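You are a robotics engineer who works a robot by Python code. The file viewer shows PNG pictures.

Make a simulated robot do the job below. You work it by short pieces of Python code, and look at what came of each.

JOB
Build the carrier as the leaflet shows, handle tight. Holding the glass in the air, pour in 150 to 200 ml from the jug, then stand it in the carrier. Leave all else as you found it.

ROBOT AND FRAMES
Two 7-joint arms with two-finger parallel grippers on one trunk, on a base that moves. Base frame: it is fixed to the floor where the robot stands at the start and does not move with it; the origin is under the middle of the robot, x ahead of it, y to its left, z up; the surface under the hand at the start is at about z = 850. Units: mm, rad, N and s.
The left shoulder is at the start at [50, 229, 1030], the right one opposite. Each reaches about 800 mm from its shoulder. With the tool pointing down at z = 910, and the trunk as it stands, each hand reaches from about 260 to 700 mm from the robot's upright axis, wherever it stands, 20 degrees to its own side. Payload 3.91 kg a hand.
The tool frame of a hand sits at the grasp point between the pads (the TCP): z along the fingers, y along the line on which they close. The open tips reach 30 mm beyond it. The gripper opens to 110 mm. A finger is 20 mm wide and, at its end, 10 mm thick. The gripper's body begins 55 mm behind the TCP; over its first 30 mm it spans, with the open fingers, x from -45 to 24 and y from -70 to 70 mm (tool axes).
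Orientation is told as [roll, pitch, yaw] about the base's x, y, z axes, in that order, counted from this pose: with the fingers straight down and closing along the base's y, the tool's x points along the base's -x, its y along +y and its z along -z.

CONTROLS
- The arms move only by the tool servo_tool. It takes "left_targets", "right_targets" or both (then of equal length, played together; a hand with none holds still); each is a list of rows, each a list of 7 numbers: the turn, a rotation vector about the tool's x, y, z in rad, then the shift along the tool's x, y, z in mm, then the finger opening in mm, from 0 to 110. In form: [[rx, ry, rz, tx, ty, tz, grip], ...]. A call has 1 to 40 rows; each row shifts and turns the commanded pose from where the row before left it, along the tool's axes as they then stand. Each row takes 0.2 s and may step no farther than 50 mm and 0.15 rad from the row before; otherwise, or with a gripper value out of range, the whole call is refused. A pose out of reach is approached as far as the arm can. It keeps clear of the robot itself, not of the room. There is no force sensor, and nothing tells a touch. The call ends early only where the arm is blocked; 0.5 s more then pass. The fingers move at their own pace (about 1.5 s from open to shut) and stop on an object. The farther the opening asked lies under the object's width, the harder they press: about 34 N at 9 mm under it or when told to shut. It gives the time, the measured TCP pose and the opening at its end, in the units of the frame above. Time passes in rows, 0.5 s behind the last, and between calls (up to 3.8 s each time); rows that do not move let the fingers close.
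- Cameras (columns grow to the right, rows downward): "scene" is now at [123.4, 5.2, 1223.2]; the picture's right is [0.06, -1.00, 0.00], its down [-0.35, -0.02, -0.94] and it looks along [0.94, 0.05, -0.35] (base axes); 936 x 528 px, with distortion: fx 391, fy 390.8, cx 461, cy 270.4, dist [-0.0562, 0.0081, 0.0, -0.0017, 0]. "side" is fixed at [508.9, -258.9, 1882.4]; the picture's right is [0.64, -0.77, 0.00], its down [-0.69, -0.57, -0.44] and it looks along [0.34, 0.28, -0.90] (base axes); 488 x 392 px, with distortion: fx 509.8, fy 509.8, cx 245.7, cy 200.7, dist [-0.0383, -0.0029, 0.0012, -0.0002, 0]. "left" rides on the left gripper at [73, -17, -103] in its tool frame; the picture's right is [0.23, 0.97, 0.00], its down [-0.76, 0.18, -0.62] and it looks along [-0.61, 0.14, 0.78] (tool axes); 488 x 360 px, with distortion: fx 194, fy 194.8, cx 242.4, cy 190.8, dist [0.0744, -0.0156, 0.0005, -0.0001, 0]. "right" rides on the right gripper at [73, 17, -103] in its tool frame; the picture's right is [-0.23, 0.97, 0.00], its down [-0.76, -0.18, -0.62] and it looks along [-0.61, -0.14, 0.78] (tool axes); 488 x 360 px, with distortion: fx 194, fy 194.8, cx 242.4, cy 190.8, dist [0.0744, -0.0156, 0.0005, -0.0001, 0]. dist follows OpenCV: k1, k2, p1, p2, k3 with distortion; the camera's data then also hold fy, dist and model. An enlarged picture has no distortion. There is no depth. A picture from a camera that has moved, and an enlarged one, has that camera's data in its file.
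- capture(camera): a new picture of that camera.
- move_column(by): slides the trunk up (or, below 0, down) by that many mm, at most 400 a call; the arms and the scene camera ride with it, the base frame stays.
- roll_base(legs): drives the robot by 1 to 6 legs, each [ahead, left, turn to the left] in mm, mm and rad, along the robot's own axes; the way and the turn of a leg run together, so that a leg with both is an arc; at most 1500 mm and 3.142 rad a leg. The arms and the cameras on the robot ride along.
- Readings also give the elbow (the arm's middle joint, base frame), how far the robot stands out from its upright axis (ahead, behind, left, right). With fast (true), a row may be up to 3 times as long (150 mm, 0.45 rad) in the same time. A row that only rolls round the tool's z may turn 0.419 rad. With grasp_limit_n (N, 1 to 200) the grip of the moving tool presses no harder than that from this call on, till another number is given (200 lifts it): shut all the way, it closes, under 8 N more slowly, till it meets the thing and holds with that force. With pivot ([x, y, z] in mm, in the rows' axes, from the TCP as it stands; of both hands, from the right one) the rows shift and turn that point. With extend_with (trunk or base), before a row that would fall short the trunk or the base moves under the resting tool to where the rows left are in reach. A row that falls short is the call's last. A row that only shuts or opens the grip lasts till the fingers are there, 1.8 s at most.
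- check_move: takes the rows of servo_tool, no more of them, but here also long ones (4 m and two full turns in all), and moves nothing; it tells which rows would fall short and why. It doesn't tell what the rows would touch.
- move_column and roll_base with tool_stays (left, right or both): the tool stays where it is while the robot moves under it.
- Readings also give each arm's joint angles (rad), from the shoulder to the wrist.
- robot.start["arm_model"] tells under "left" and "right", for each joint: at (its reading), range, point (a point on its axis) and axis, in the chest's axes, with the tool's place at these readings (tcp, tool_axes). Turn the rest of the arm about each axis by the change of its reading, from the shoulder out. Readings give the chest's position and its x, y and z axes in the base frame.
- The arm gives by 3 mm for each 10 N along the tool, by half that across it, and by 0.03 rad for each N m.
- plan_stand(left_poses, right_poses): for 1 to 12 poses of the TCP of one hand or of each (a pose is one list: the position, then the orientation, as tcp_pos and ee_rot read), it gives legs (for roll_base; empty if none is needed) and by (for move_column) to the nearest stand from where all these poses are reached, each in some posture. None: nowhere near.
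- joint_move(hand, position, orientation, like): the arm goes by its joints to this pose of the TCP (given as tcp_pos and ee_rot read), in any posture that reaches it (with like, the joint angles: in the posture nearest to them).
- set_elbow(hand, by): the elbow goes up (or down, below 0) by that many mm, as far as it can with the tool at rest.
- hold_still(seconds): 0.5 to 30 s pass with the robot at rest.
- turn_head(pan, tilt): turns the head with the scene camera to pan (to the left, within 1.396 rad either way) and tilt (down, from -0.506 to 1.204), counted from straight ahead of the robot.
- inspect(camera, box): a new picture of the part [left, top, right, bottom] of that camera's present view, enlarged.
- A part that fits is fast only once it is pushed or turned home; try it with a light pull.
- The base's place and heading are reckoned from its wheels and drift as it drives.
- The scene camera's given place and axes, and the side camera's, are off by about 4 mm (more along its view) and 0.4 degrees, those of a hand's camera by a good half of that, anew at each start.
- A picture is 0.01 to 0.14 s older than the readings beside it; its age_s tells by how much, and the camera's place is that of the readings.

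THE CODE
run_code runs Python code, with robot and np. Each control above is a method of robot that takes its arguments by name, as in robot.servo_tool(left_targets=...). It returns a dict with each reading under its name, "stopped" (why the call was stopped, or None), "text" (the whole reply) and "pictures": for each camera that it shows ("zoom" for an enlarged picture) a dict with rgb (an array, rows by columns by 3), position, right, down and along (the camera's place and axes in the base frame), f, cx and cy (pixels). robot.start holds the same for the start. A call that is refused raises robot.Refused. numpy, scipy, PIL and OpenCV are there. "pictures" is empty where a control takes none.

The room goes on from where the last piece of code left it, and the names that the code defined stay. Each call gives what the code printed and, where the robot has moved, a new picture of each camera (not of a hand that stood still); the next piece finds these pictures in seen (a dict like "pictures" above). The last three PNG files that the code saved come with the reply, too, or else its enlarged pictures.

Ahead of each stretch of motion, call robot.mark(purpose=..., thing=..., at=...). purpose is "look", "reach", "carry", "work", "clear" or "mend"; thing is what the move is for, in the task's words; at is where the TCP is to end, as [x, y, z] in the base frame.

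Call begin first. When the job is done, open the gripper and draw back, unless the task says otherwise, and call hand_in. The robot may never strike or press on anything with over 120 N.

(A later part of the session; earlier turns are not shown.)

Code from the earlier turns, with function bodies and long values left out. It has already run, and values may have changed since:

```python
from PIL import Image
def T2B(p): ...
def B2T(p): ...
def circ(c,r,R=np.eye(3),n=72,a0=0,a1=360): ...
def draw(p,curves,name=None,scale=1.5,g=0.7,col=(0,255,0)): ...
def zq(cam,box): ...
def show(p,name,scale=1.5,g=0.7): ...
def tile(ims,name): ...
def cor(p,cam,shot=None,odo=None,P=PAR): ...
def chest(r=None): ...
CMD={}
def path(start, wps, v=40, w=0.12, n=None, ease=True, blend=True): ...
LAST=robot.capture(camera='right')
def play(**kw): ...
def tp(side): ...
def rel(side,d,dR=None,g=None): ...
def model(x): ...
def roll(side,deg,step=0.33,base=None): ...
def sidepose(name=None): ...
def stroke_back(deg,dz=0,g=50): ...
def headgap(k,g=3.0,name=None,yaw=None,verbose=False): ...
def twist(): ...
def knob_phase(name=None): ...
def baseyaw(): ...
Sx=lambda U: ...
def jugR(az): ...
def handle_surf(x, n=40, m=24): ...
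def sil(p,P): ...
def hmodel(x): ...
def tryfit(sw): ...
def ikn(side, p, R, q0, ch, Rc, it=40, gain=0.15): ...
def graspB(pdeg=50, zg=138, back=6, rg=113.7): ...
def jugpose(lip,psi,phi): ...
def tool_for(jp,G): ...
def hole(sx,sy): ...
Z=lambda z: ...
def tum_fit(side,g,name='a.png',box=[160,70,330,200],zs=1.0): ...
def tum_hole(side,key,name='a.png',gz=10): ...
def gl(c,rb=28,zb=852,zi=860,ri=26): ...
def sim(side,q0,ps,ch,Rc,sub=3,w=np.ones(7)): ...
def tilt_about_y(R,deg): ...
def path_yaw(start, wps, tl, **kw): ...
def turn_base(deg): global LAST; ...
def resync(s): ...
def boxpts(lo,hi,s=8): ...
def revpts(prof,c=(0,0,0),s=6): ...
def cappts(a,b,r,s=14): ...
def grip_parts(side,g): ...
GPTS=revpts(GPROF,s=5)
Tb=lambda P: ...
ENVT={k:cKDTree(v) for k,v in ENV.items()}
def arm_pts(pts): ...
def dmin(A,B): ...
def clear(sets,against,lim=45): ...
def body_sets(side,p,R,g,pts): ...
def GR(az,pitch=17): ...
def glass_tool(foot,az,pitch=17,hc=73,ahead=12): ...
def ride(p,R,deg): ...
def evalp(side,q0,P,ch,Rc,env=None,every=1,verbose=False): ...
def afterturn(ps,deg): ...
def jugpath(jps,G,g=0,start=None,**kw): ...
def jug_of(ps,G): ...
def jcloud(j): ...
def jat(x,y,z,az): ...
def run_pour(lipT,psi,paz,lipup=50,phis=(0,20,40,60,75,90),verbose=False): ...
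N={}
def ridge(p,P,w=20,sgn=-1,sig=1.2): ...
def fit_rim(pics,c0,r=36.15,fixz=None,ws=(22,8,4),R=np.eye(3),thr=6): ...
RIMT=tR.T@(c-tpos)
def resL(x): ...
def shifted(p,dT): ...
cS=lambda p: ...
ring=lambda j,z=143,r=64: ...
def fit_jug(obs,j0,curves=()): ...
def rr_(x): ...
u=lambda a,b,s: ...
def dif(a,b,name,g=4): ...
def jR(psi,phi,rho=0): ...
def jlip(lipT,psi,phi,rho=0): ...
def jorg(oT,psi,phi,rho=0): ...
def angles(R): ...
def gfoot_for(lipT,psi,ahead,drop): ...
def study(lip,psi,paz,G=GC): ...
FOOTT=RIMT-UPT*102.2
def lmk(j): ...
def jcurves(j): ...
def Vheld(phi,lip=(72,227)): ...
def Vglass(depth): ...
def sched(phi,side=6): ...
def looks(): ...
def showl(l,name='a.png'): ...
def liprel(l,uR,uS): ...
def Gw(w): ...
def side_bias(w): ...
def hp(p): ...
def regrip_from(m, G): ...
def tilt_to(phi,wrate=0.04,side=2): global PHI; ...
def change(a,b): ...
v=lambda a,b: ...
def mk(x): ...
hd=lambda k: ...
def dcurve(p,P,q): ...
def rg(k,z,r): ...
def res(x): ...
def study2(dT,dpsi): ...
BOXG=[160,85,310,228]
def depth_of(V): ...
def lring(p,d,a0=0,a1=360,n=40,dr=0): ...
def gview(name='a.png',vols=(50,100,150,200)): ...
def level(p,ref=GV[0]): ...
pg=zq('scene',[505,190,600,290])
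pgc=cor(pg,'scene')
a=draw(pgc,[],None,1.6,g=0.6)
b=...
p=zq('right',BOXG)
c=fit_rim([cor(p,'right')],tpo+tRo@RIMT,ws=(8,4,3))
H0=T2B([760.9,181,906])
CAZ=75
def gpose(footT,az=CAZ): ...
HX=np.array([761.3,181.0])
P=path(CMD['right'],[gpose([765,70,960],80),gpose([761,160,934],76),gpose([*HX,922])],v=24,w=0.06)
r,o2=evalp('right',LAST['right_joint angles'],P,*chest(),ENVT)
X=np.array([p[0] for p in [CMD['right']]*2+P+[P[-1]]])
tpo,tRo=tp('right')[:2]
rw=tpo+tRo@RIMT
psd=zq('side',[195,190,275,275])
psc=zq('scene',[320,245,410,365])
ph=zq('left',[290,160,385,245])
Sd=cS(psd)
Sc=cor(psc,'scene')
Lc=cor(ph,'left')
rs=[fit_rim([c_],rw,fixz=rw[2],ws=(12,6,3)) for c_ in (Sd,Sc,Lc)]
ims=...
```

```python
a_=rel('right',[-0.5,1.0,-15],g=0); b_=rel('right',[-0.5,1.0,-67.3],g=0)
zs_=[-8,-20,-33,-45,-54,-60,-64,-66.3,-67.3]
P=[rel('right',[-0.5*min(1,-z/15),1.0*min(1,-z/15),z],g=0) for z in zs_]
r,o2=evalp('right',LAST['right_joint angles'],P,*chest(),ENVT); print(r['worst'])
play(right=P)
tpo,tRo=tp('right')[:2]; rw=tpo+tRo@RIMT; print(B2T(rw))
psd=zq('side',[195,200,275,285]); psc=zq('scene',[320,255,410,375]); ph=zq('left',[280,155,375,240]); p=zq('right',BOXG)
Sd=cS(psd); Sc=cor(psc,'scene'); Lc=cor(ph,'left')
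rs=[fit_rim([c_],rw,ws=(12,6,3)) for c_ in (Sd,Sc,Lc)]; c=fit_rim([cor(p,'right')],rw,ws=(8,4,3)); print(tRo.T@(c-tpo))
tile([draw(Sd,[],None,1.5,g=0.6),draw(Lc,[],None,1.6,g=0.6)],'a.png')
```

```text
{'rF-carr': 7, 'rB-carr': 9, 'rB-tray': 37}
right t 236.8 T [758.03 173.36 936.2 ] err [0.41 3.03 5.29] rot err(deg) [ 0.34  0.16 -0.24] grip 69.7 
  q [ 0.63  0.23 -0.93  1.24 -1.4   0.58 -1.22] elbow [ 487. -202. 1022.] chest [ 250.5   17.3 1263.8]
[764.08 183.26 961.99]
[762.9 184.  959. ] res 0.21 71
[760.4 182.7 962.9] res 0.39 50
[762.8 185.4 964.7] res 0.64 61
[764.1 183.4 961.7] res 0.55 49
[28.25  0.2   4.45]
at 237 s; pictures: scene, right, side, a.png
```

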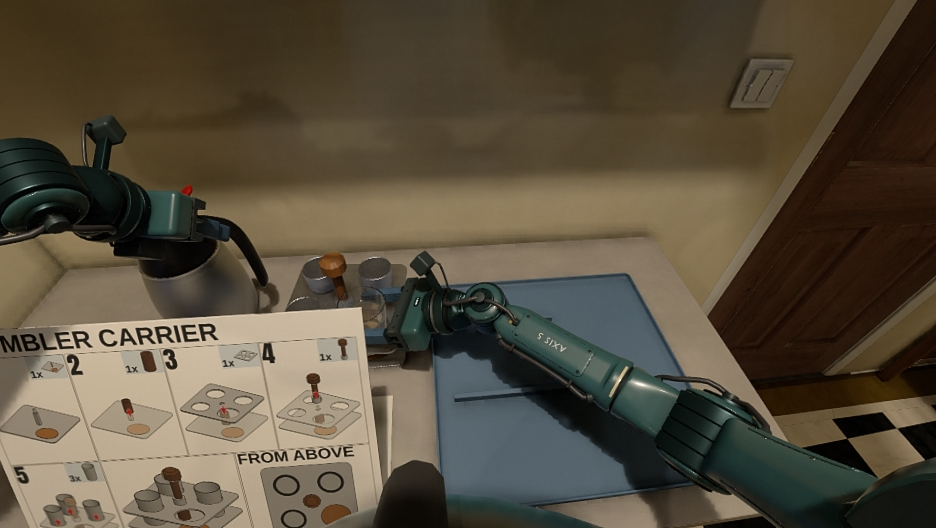

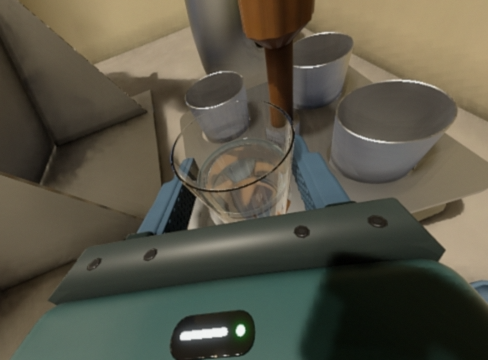

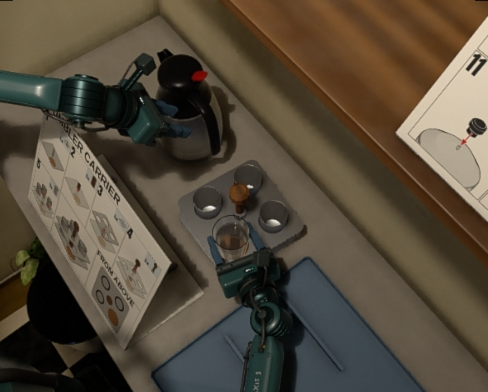

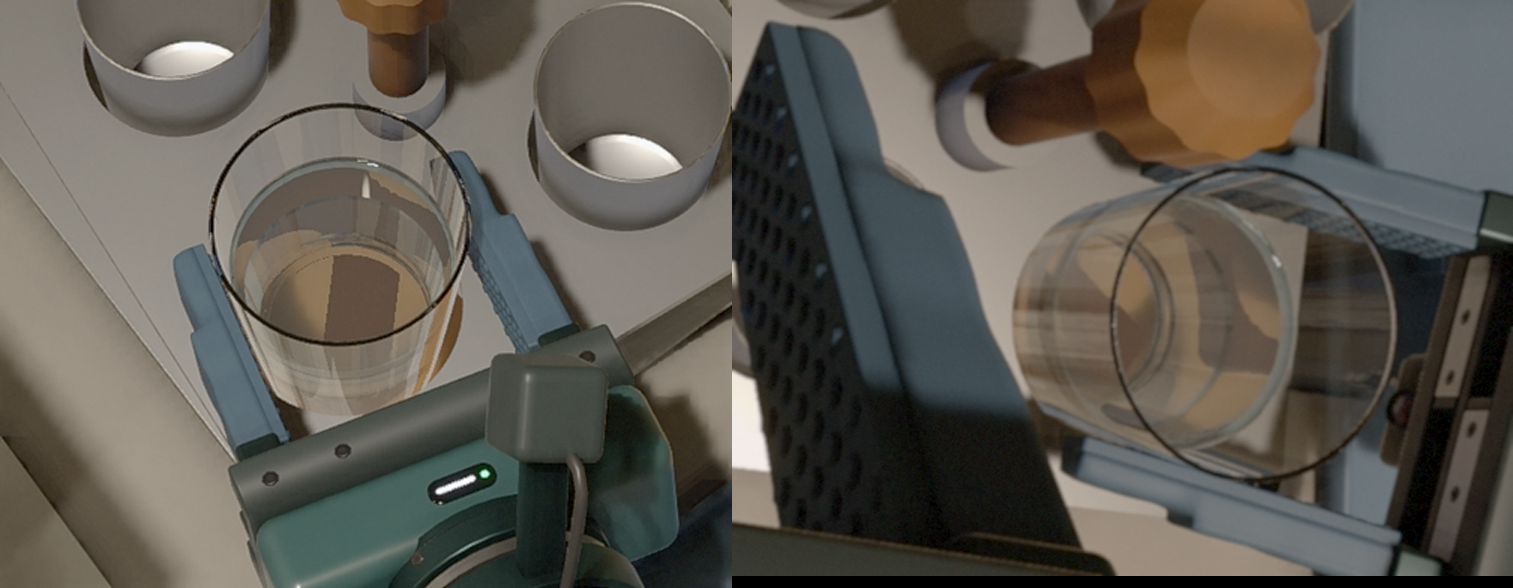

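```python
pf_=zq('scene',[350,315,420,375]); pl_=zq('left',[300,175,360,230]); ps_=zq('side',[208,225,262,268])
c=fit_rim([Sd,Sc,Lc],rw,ws=(8,4,3))
ck=T2B([814.4-48.9,225-48.9,856.5])
cv=[circ(H0,34.4),circ(ck,36),circ(c-Z(102.2),27,n=36)]
draw(cor(pf_,'scene'),cv,'a.png',1.5,g=0.45); tile([draw(cor(pl_,'left'),[],None,1.7,g=0.55),draw(cS(ps_),[],None,1.7,g=0.55)],'b.png')
draw(cor(N['r_pre_carr'],'right'),[circ(ck,36,n=40),circ(ck+Z(3.5),36,n=40)],None,4,g=0.6); im=draw(cor(N['r_pre_carr'],'right'),[],None,4,g=0.6); Image.fromarray(im[800:1420,300:1000]).save('c.png')
```

```text
[762.6 183.1 961. ] res 0.66 183
at 237 s; pictures: a.png, b.png, c.png
```

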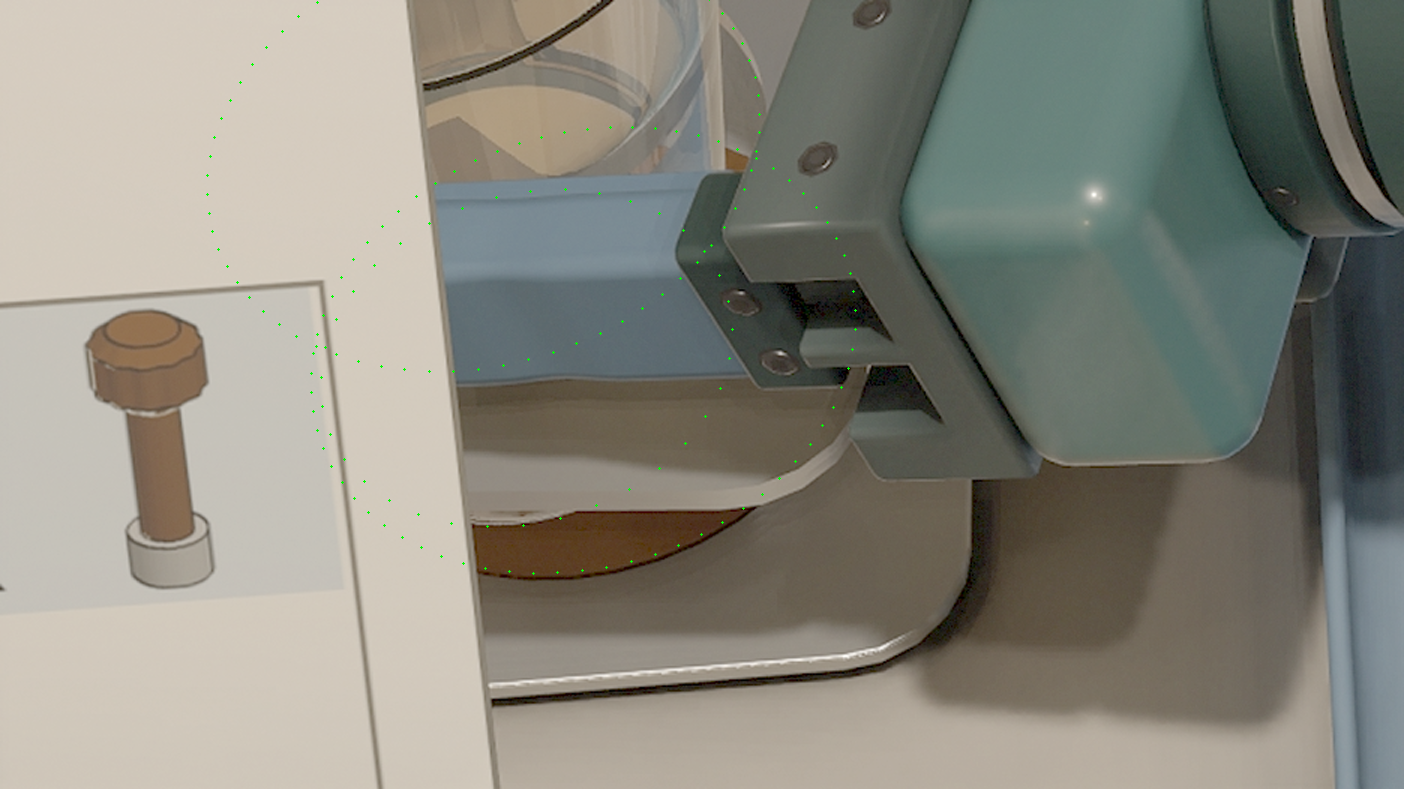

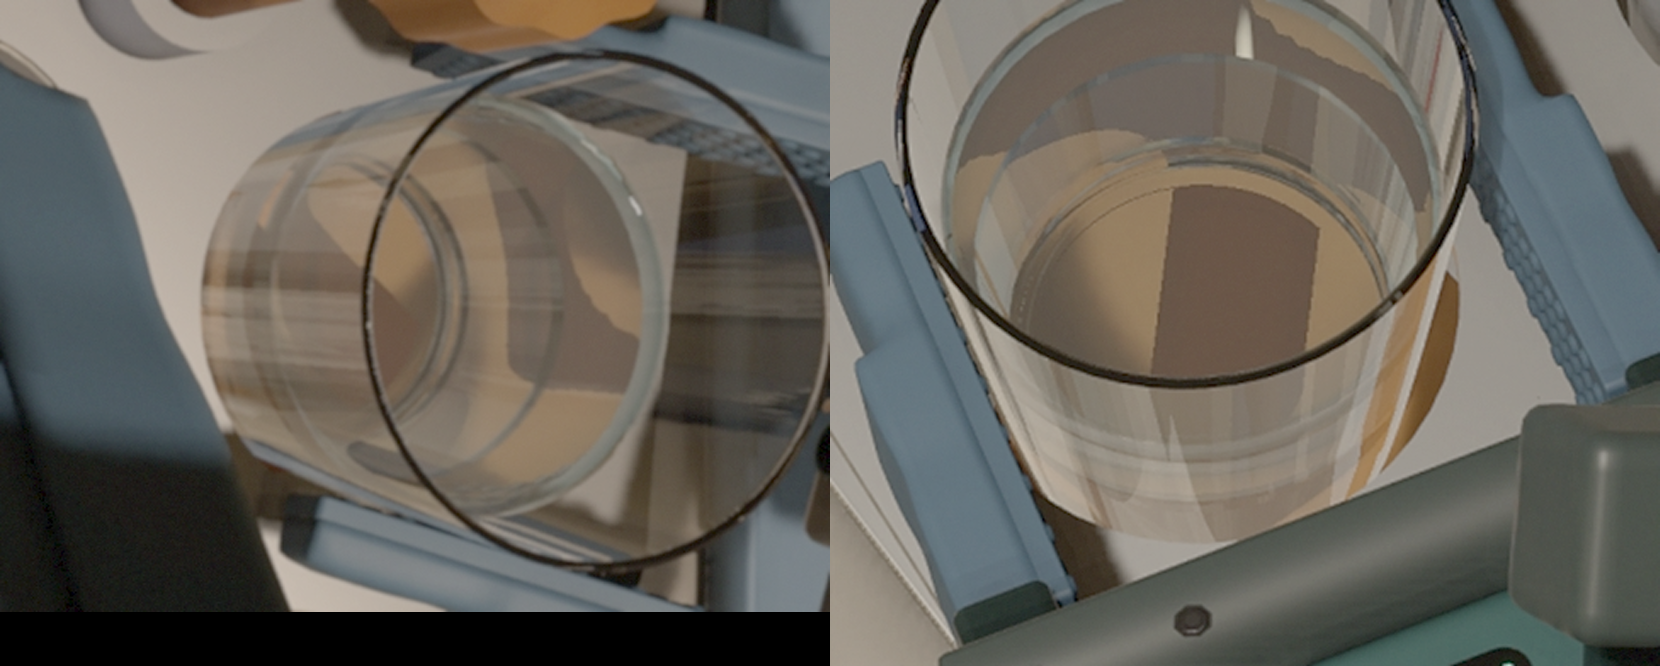

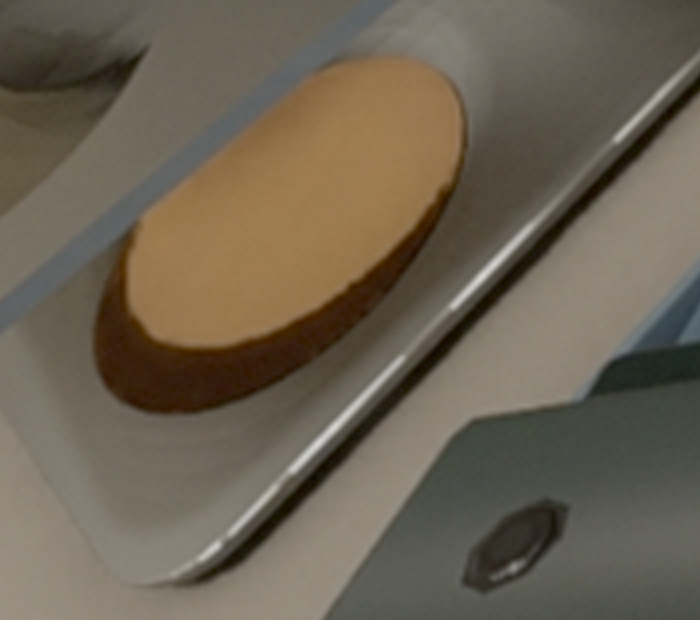

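```python
P=[rel('right',[-0.3,-0.6,3.5],g=0),rel('right',[-1.3,-2.6,3.8],g=0),rel('right',[-1.3,-2.6,1.5],g=0),rel('right',[-1.3,-2.6,0],g=0)]
play(right=P)
tpo,tRo=tp('right')[:2]; rw=tpo+tRo@RIMT; print(B2T(rw))
psd=zq('side',[195,200,275,285]); psc=zq('scene',[320,255,410,375]); ph=zq('left',[280,155,375,240])
Sd=cS(psd); Sc=cor(psc,'scene'); Lc=cor(ph,'left'); c=fit_rim([Sd,Sc,Lc],c-Z(1.5)+T2B([-1,-2,0]),ws=(12,6,3))
tile([draw(Sd,[],None,1.5,g=0.6),draw(Lc,[],None,1.6,g=0.6)],'a.png')
```

```text
right t 237.6 T [758.29 168.7  935.8 ] err [1.96 0.97 4.89] rot err(deg) [ 0.17  0.21 -0.01] grip 69.4 
  q [ 0.63  0.24 -0.93  1.25 -1.4   0.58 -1.21] elbow [ 488. -205. 1026.] chest [ 250.7   17.4 1263.7]
[762.47 180.62 961.43]
[761.9 180.9 961.2] res 0.63 186
at 238 s; pictures: scene, side, a.png
```

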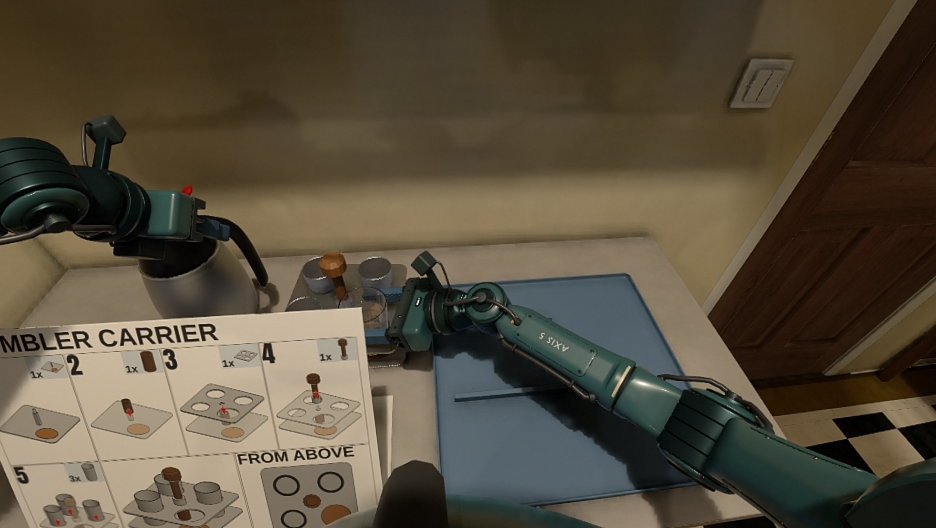

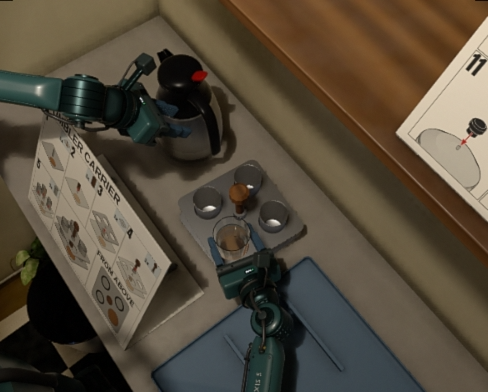

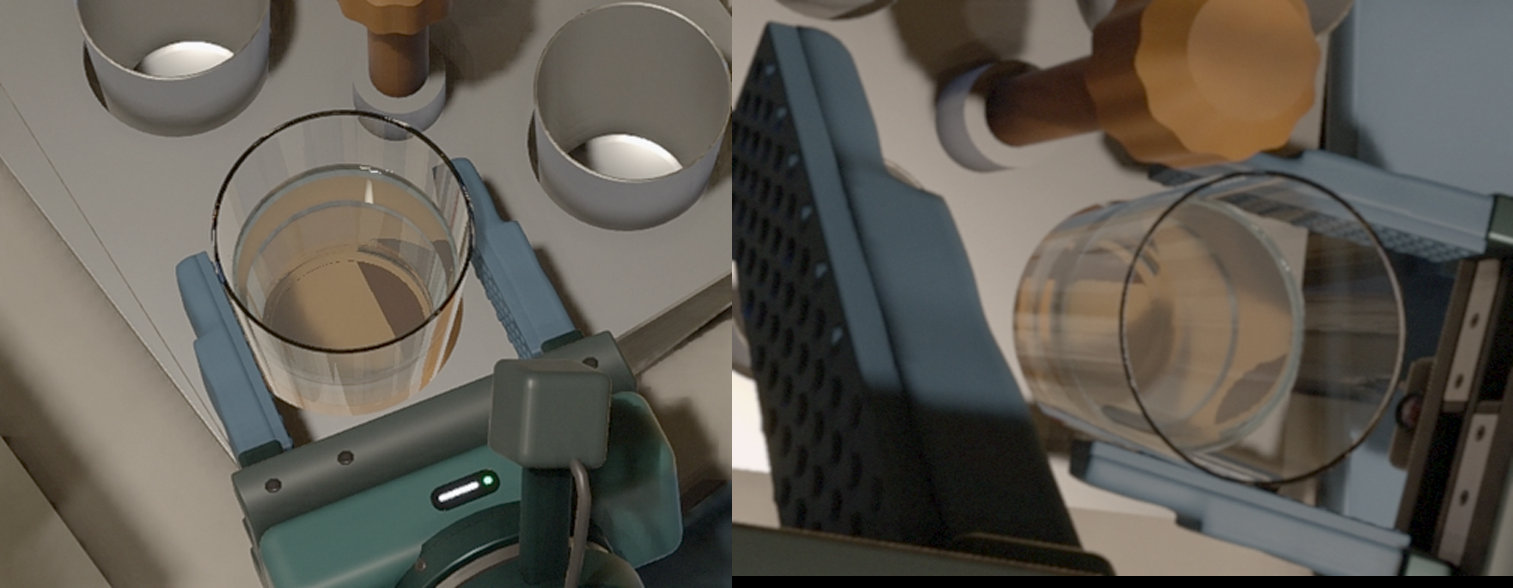

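```python
p0,R0_,_=CMD['right']; s0=(p0+Z(3.5)+T2B([0.7,0,0]),R0_,80)
e1=(s0[0]-R0_[:,2]*70,R0_,80); e2=(s0[0]-R0_[:,2]*150+Z(70),R0_,80)
P=[(s0[0],R0_,0),s0]+path(s0,[e1,e2],v=30)
r,o2=evalp('right',LAST['right_joint angles'],P,*chest(),ENVT); print(r['worst'],r['err'],r['q6min'],B2T(e2[0]))
robot.mark(purpose='clear',thing='glass',at=list(map(float,e2[0])))
play(right=P)
```

```text
{'rF-carr': 10, 'rB-carr': 13, 'rB-tray': 39} 0.1 0.58 [ 719.89   29.18 1048.27]
right t 240.3 T [ 721.35   32.19 1048.8 ] err [1.45 3.02 0.53] rot err(deg) [-0.    0.02 -0.2 ] grip 79.7 
  q [ 0.61  0.73 -0.82  1.81 -1.35  0.67 -0.91] elbow [ 455. -343. 1073.] chest [ 251.1   17.7 1264.4]
at 240 s; pictures: scene, right, side
```

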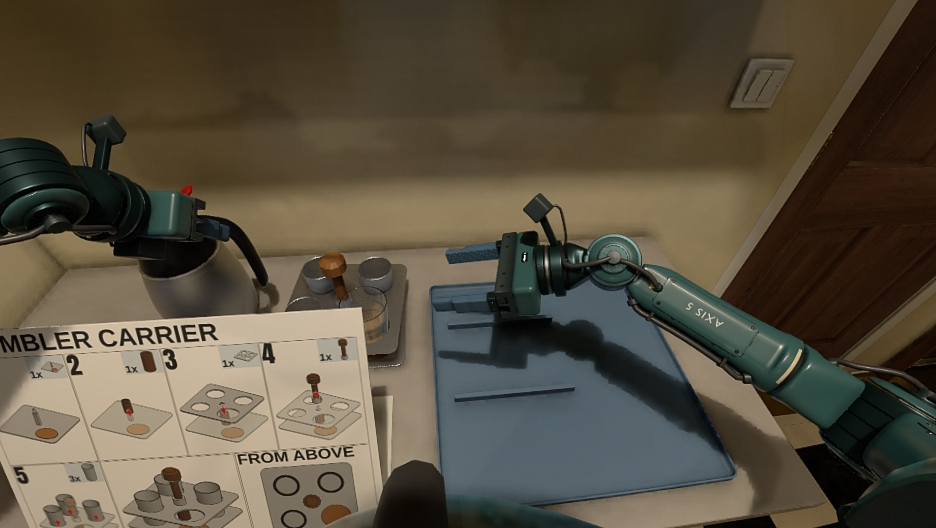

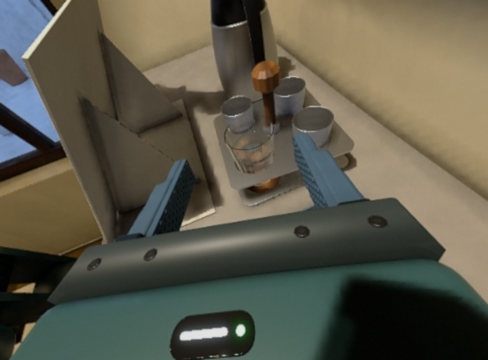

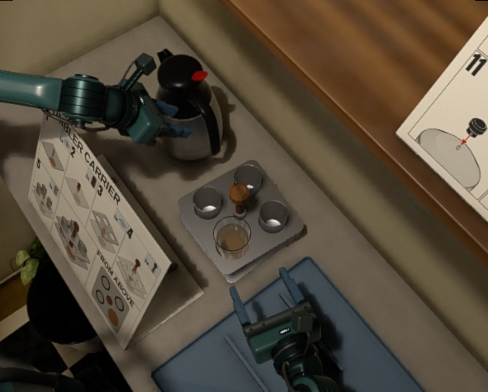

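```python
pr_=zq('right',[200,55,365,215]); ps_=zq('side',[170,150,315,290]); pl_=zq('scene',[130,315,385,528]); pt_=zq('scene',[410,230,800,528])
c=fit_rim([cor(pr_,'right'),cS(ps_)],c,ws=(8,4,3))
tile([draw(pr_,[],None,2,g=0.6),draw(ps_,[],None,1.9,g=0.6)],'a.png'); show(pl_,'b.png',1.3,g=0.7); show(pt_,'c.png',1.3,g=0.7)
```

```text
[762.  179.9 964.3] res 0.51 111
at 240 s; pictures: a.png, b.png, c.png
```

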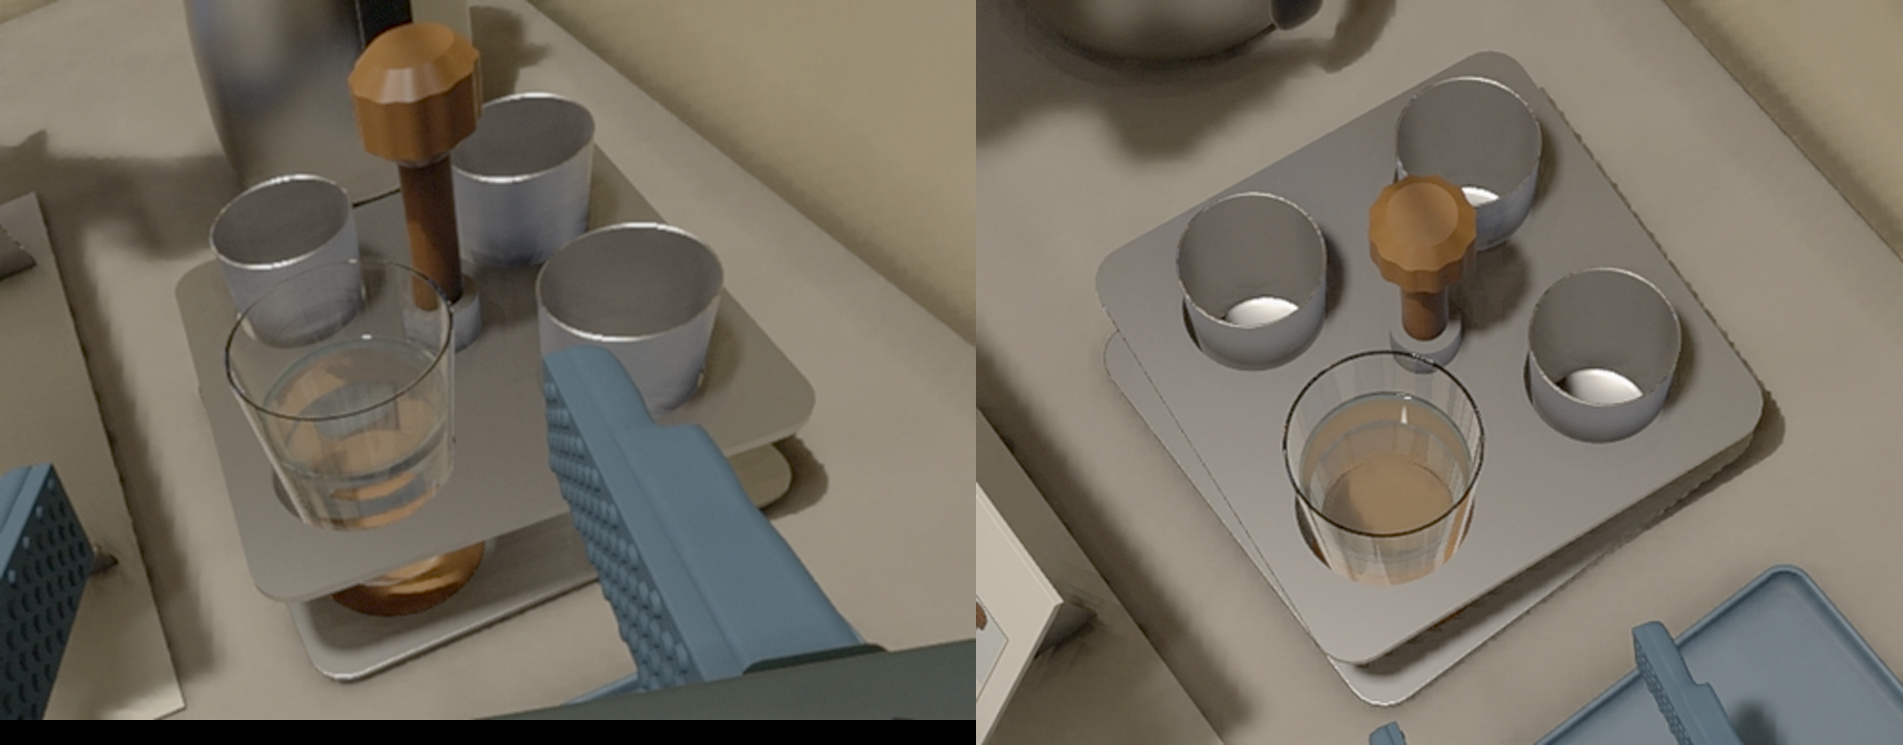

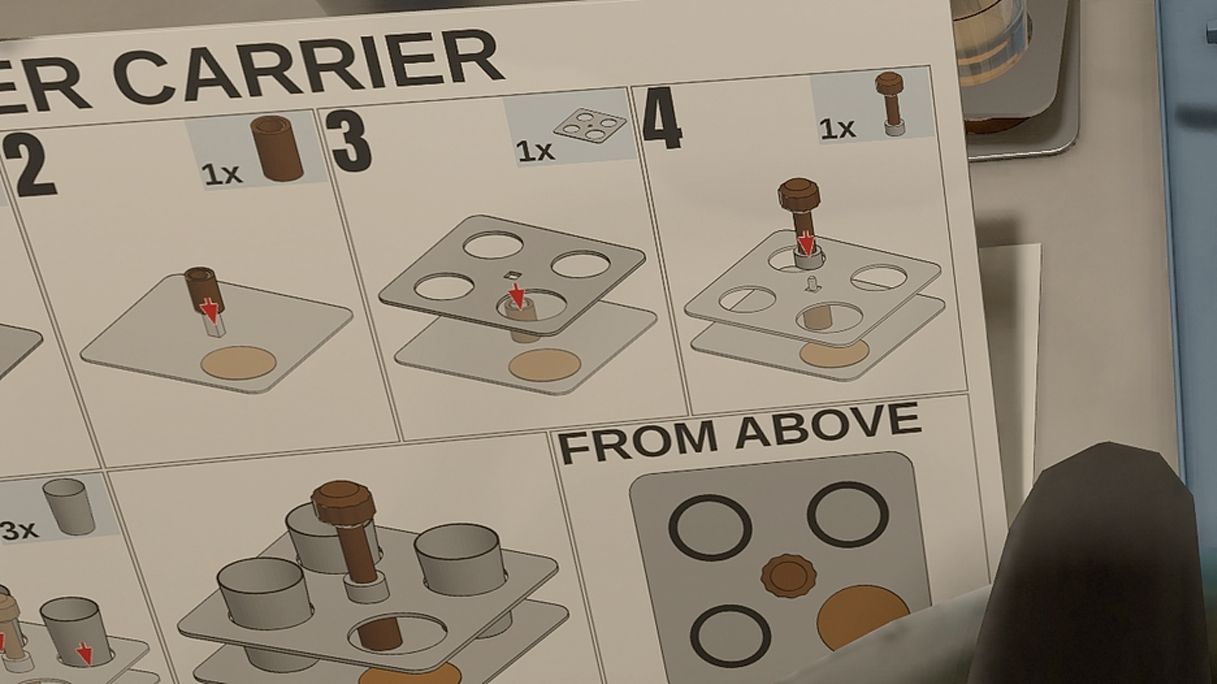

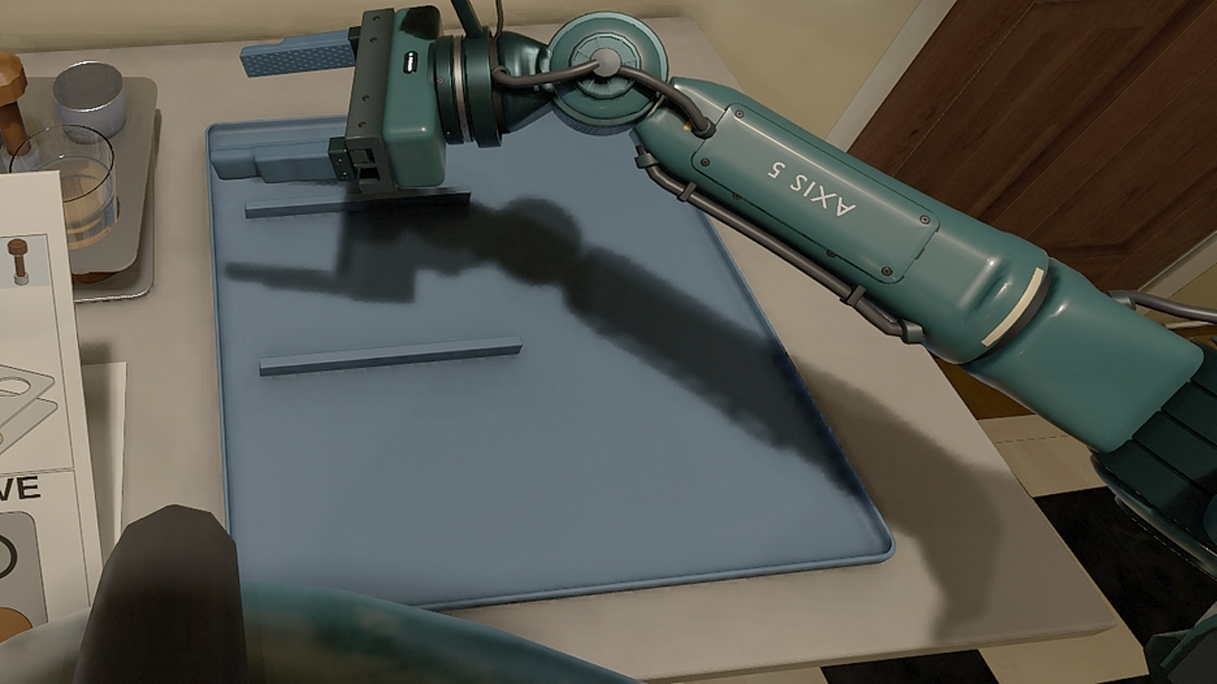

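Request:
hand_in()

```text
Handed in.
```

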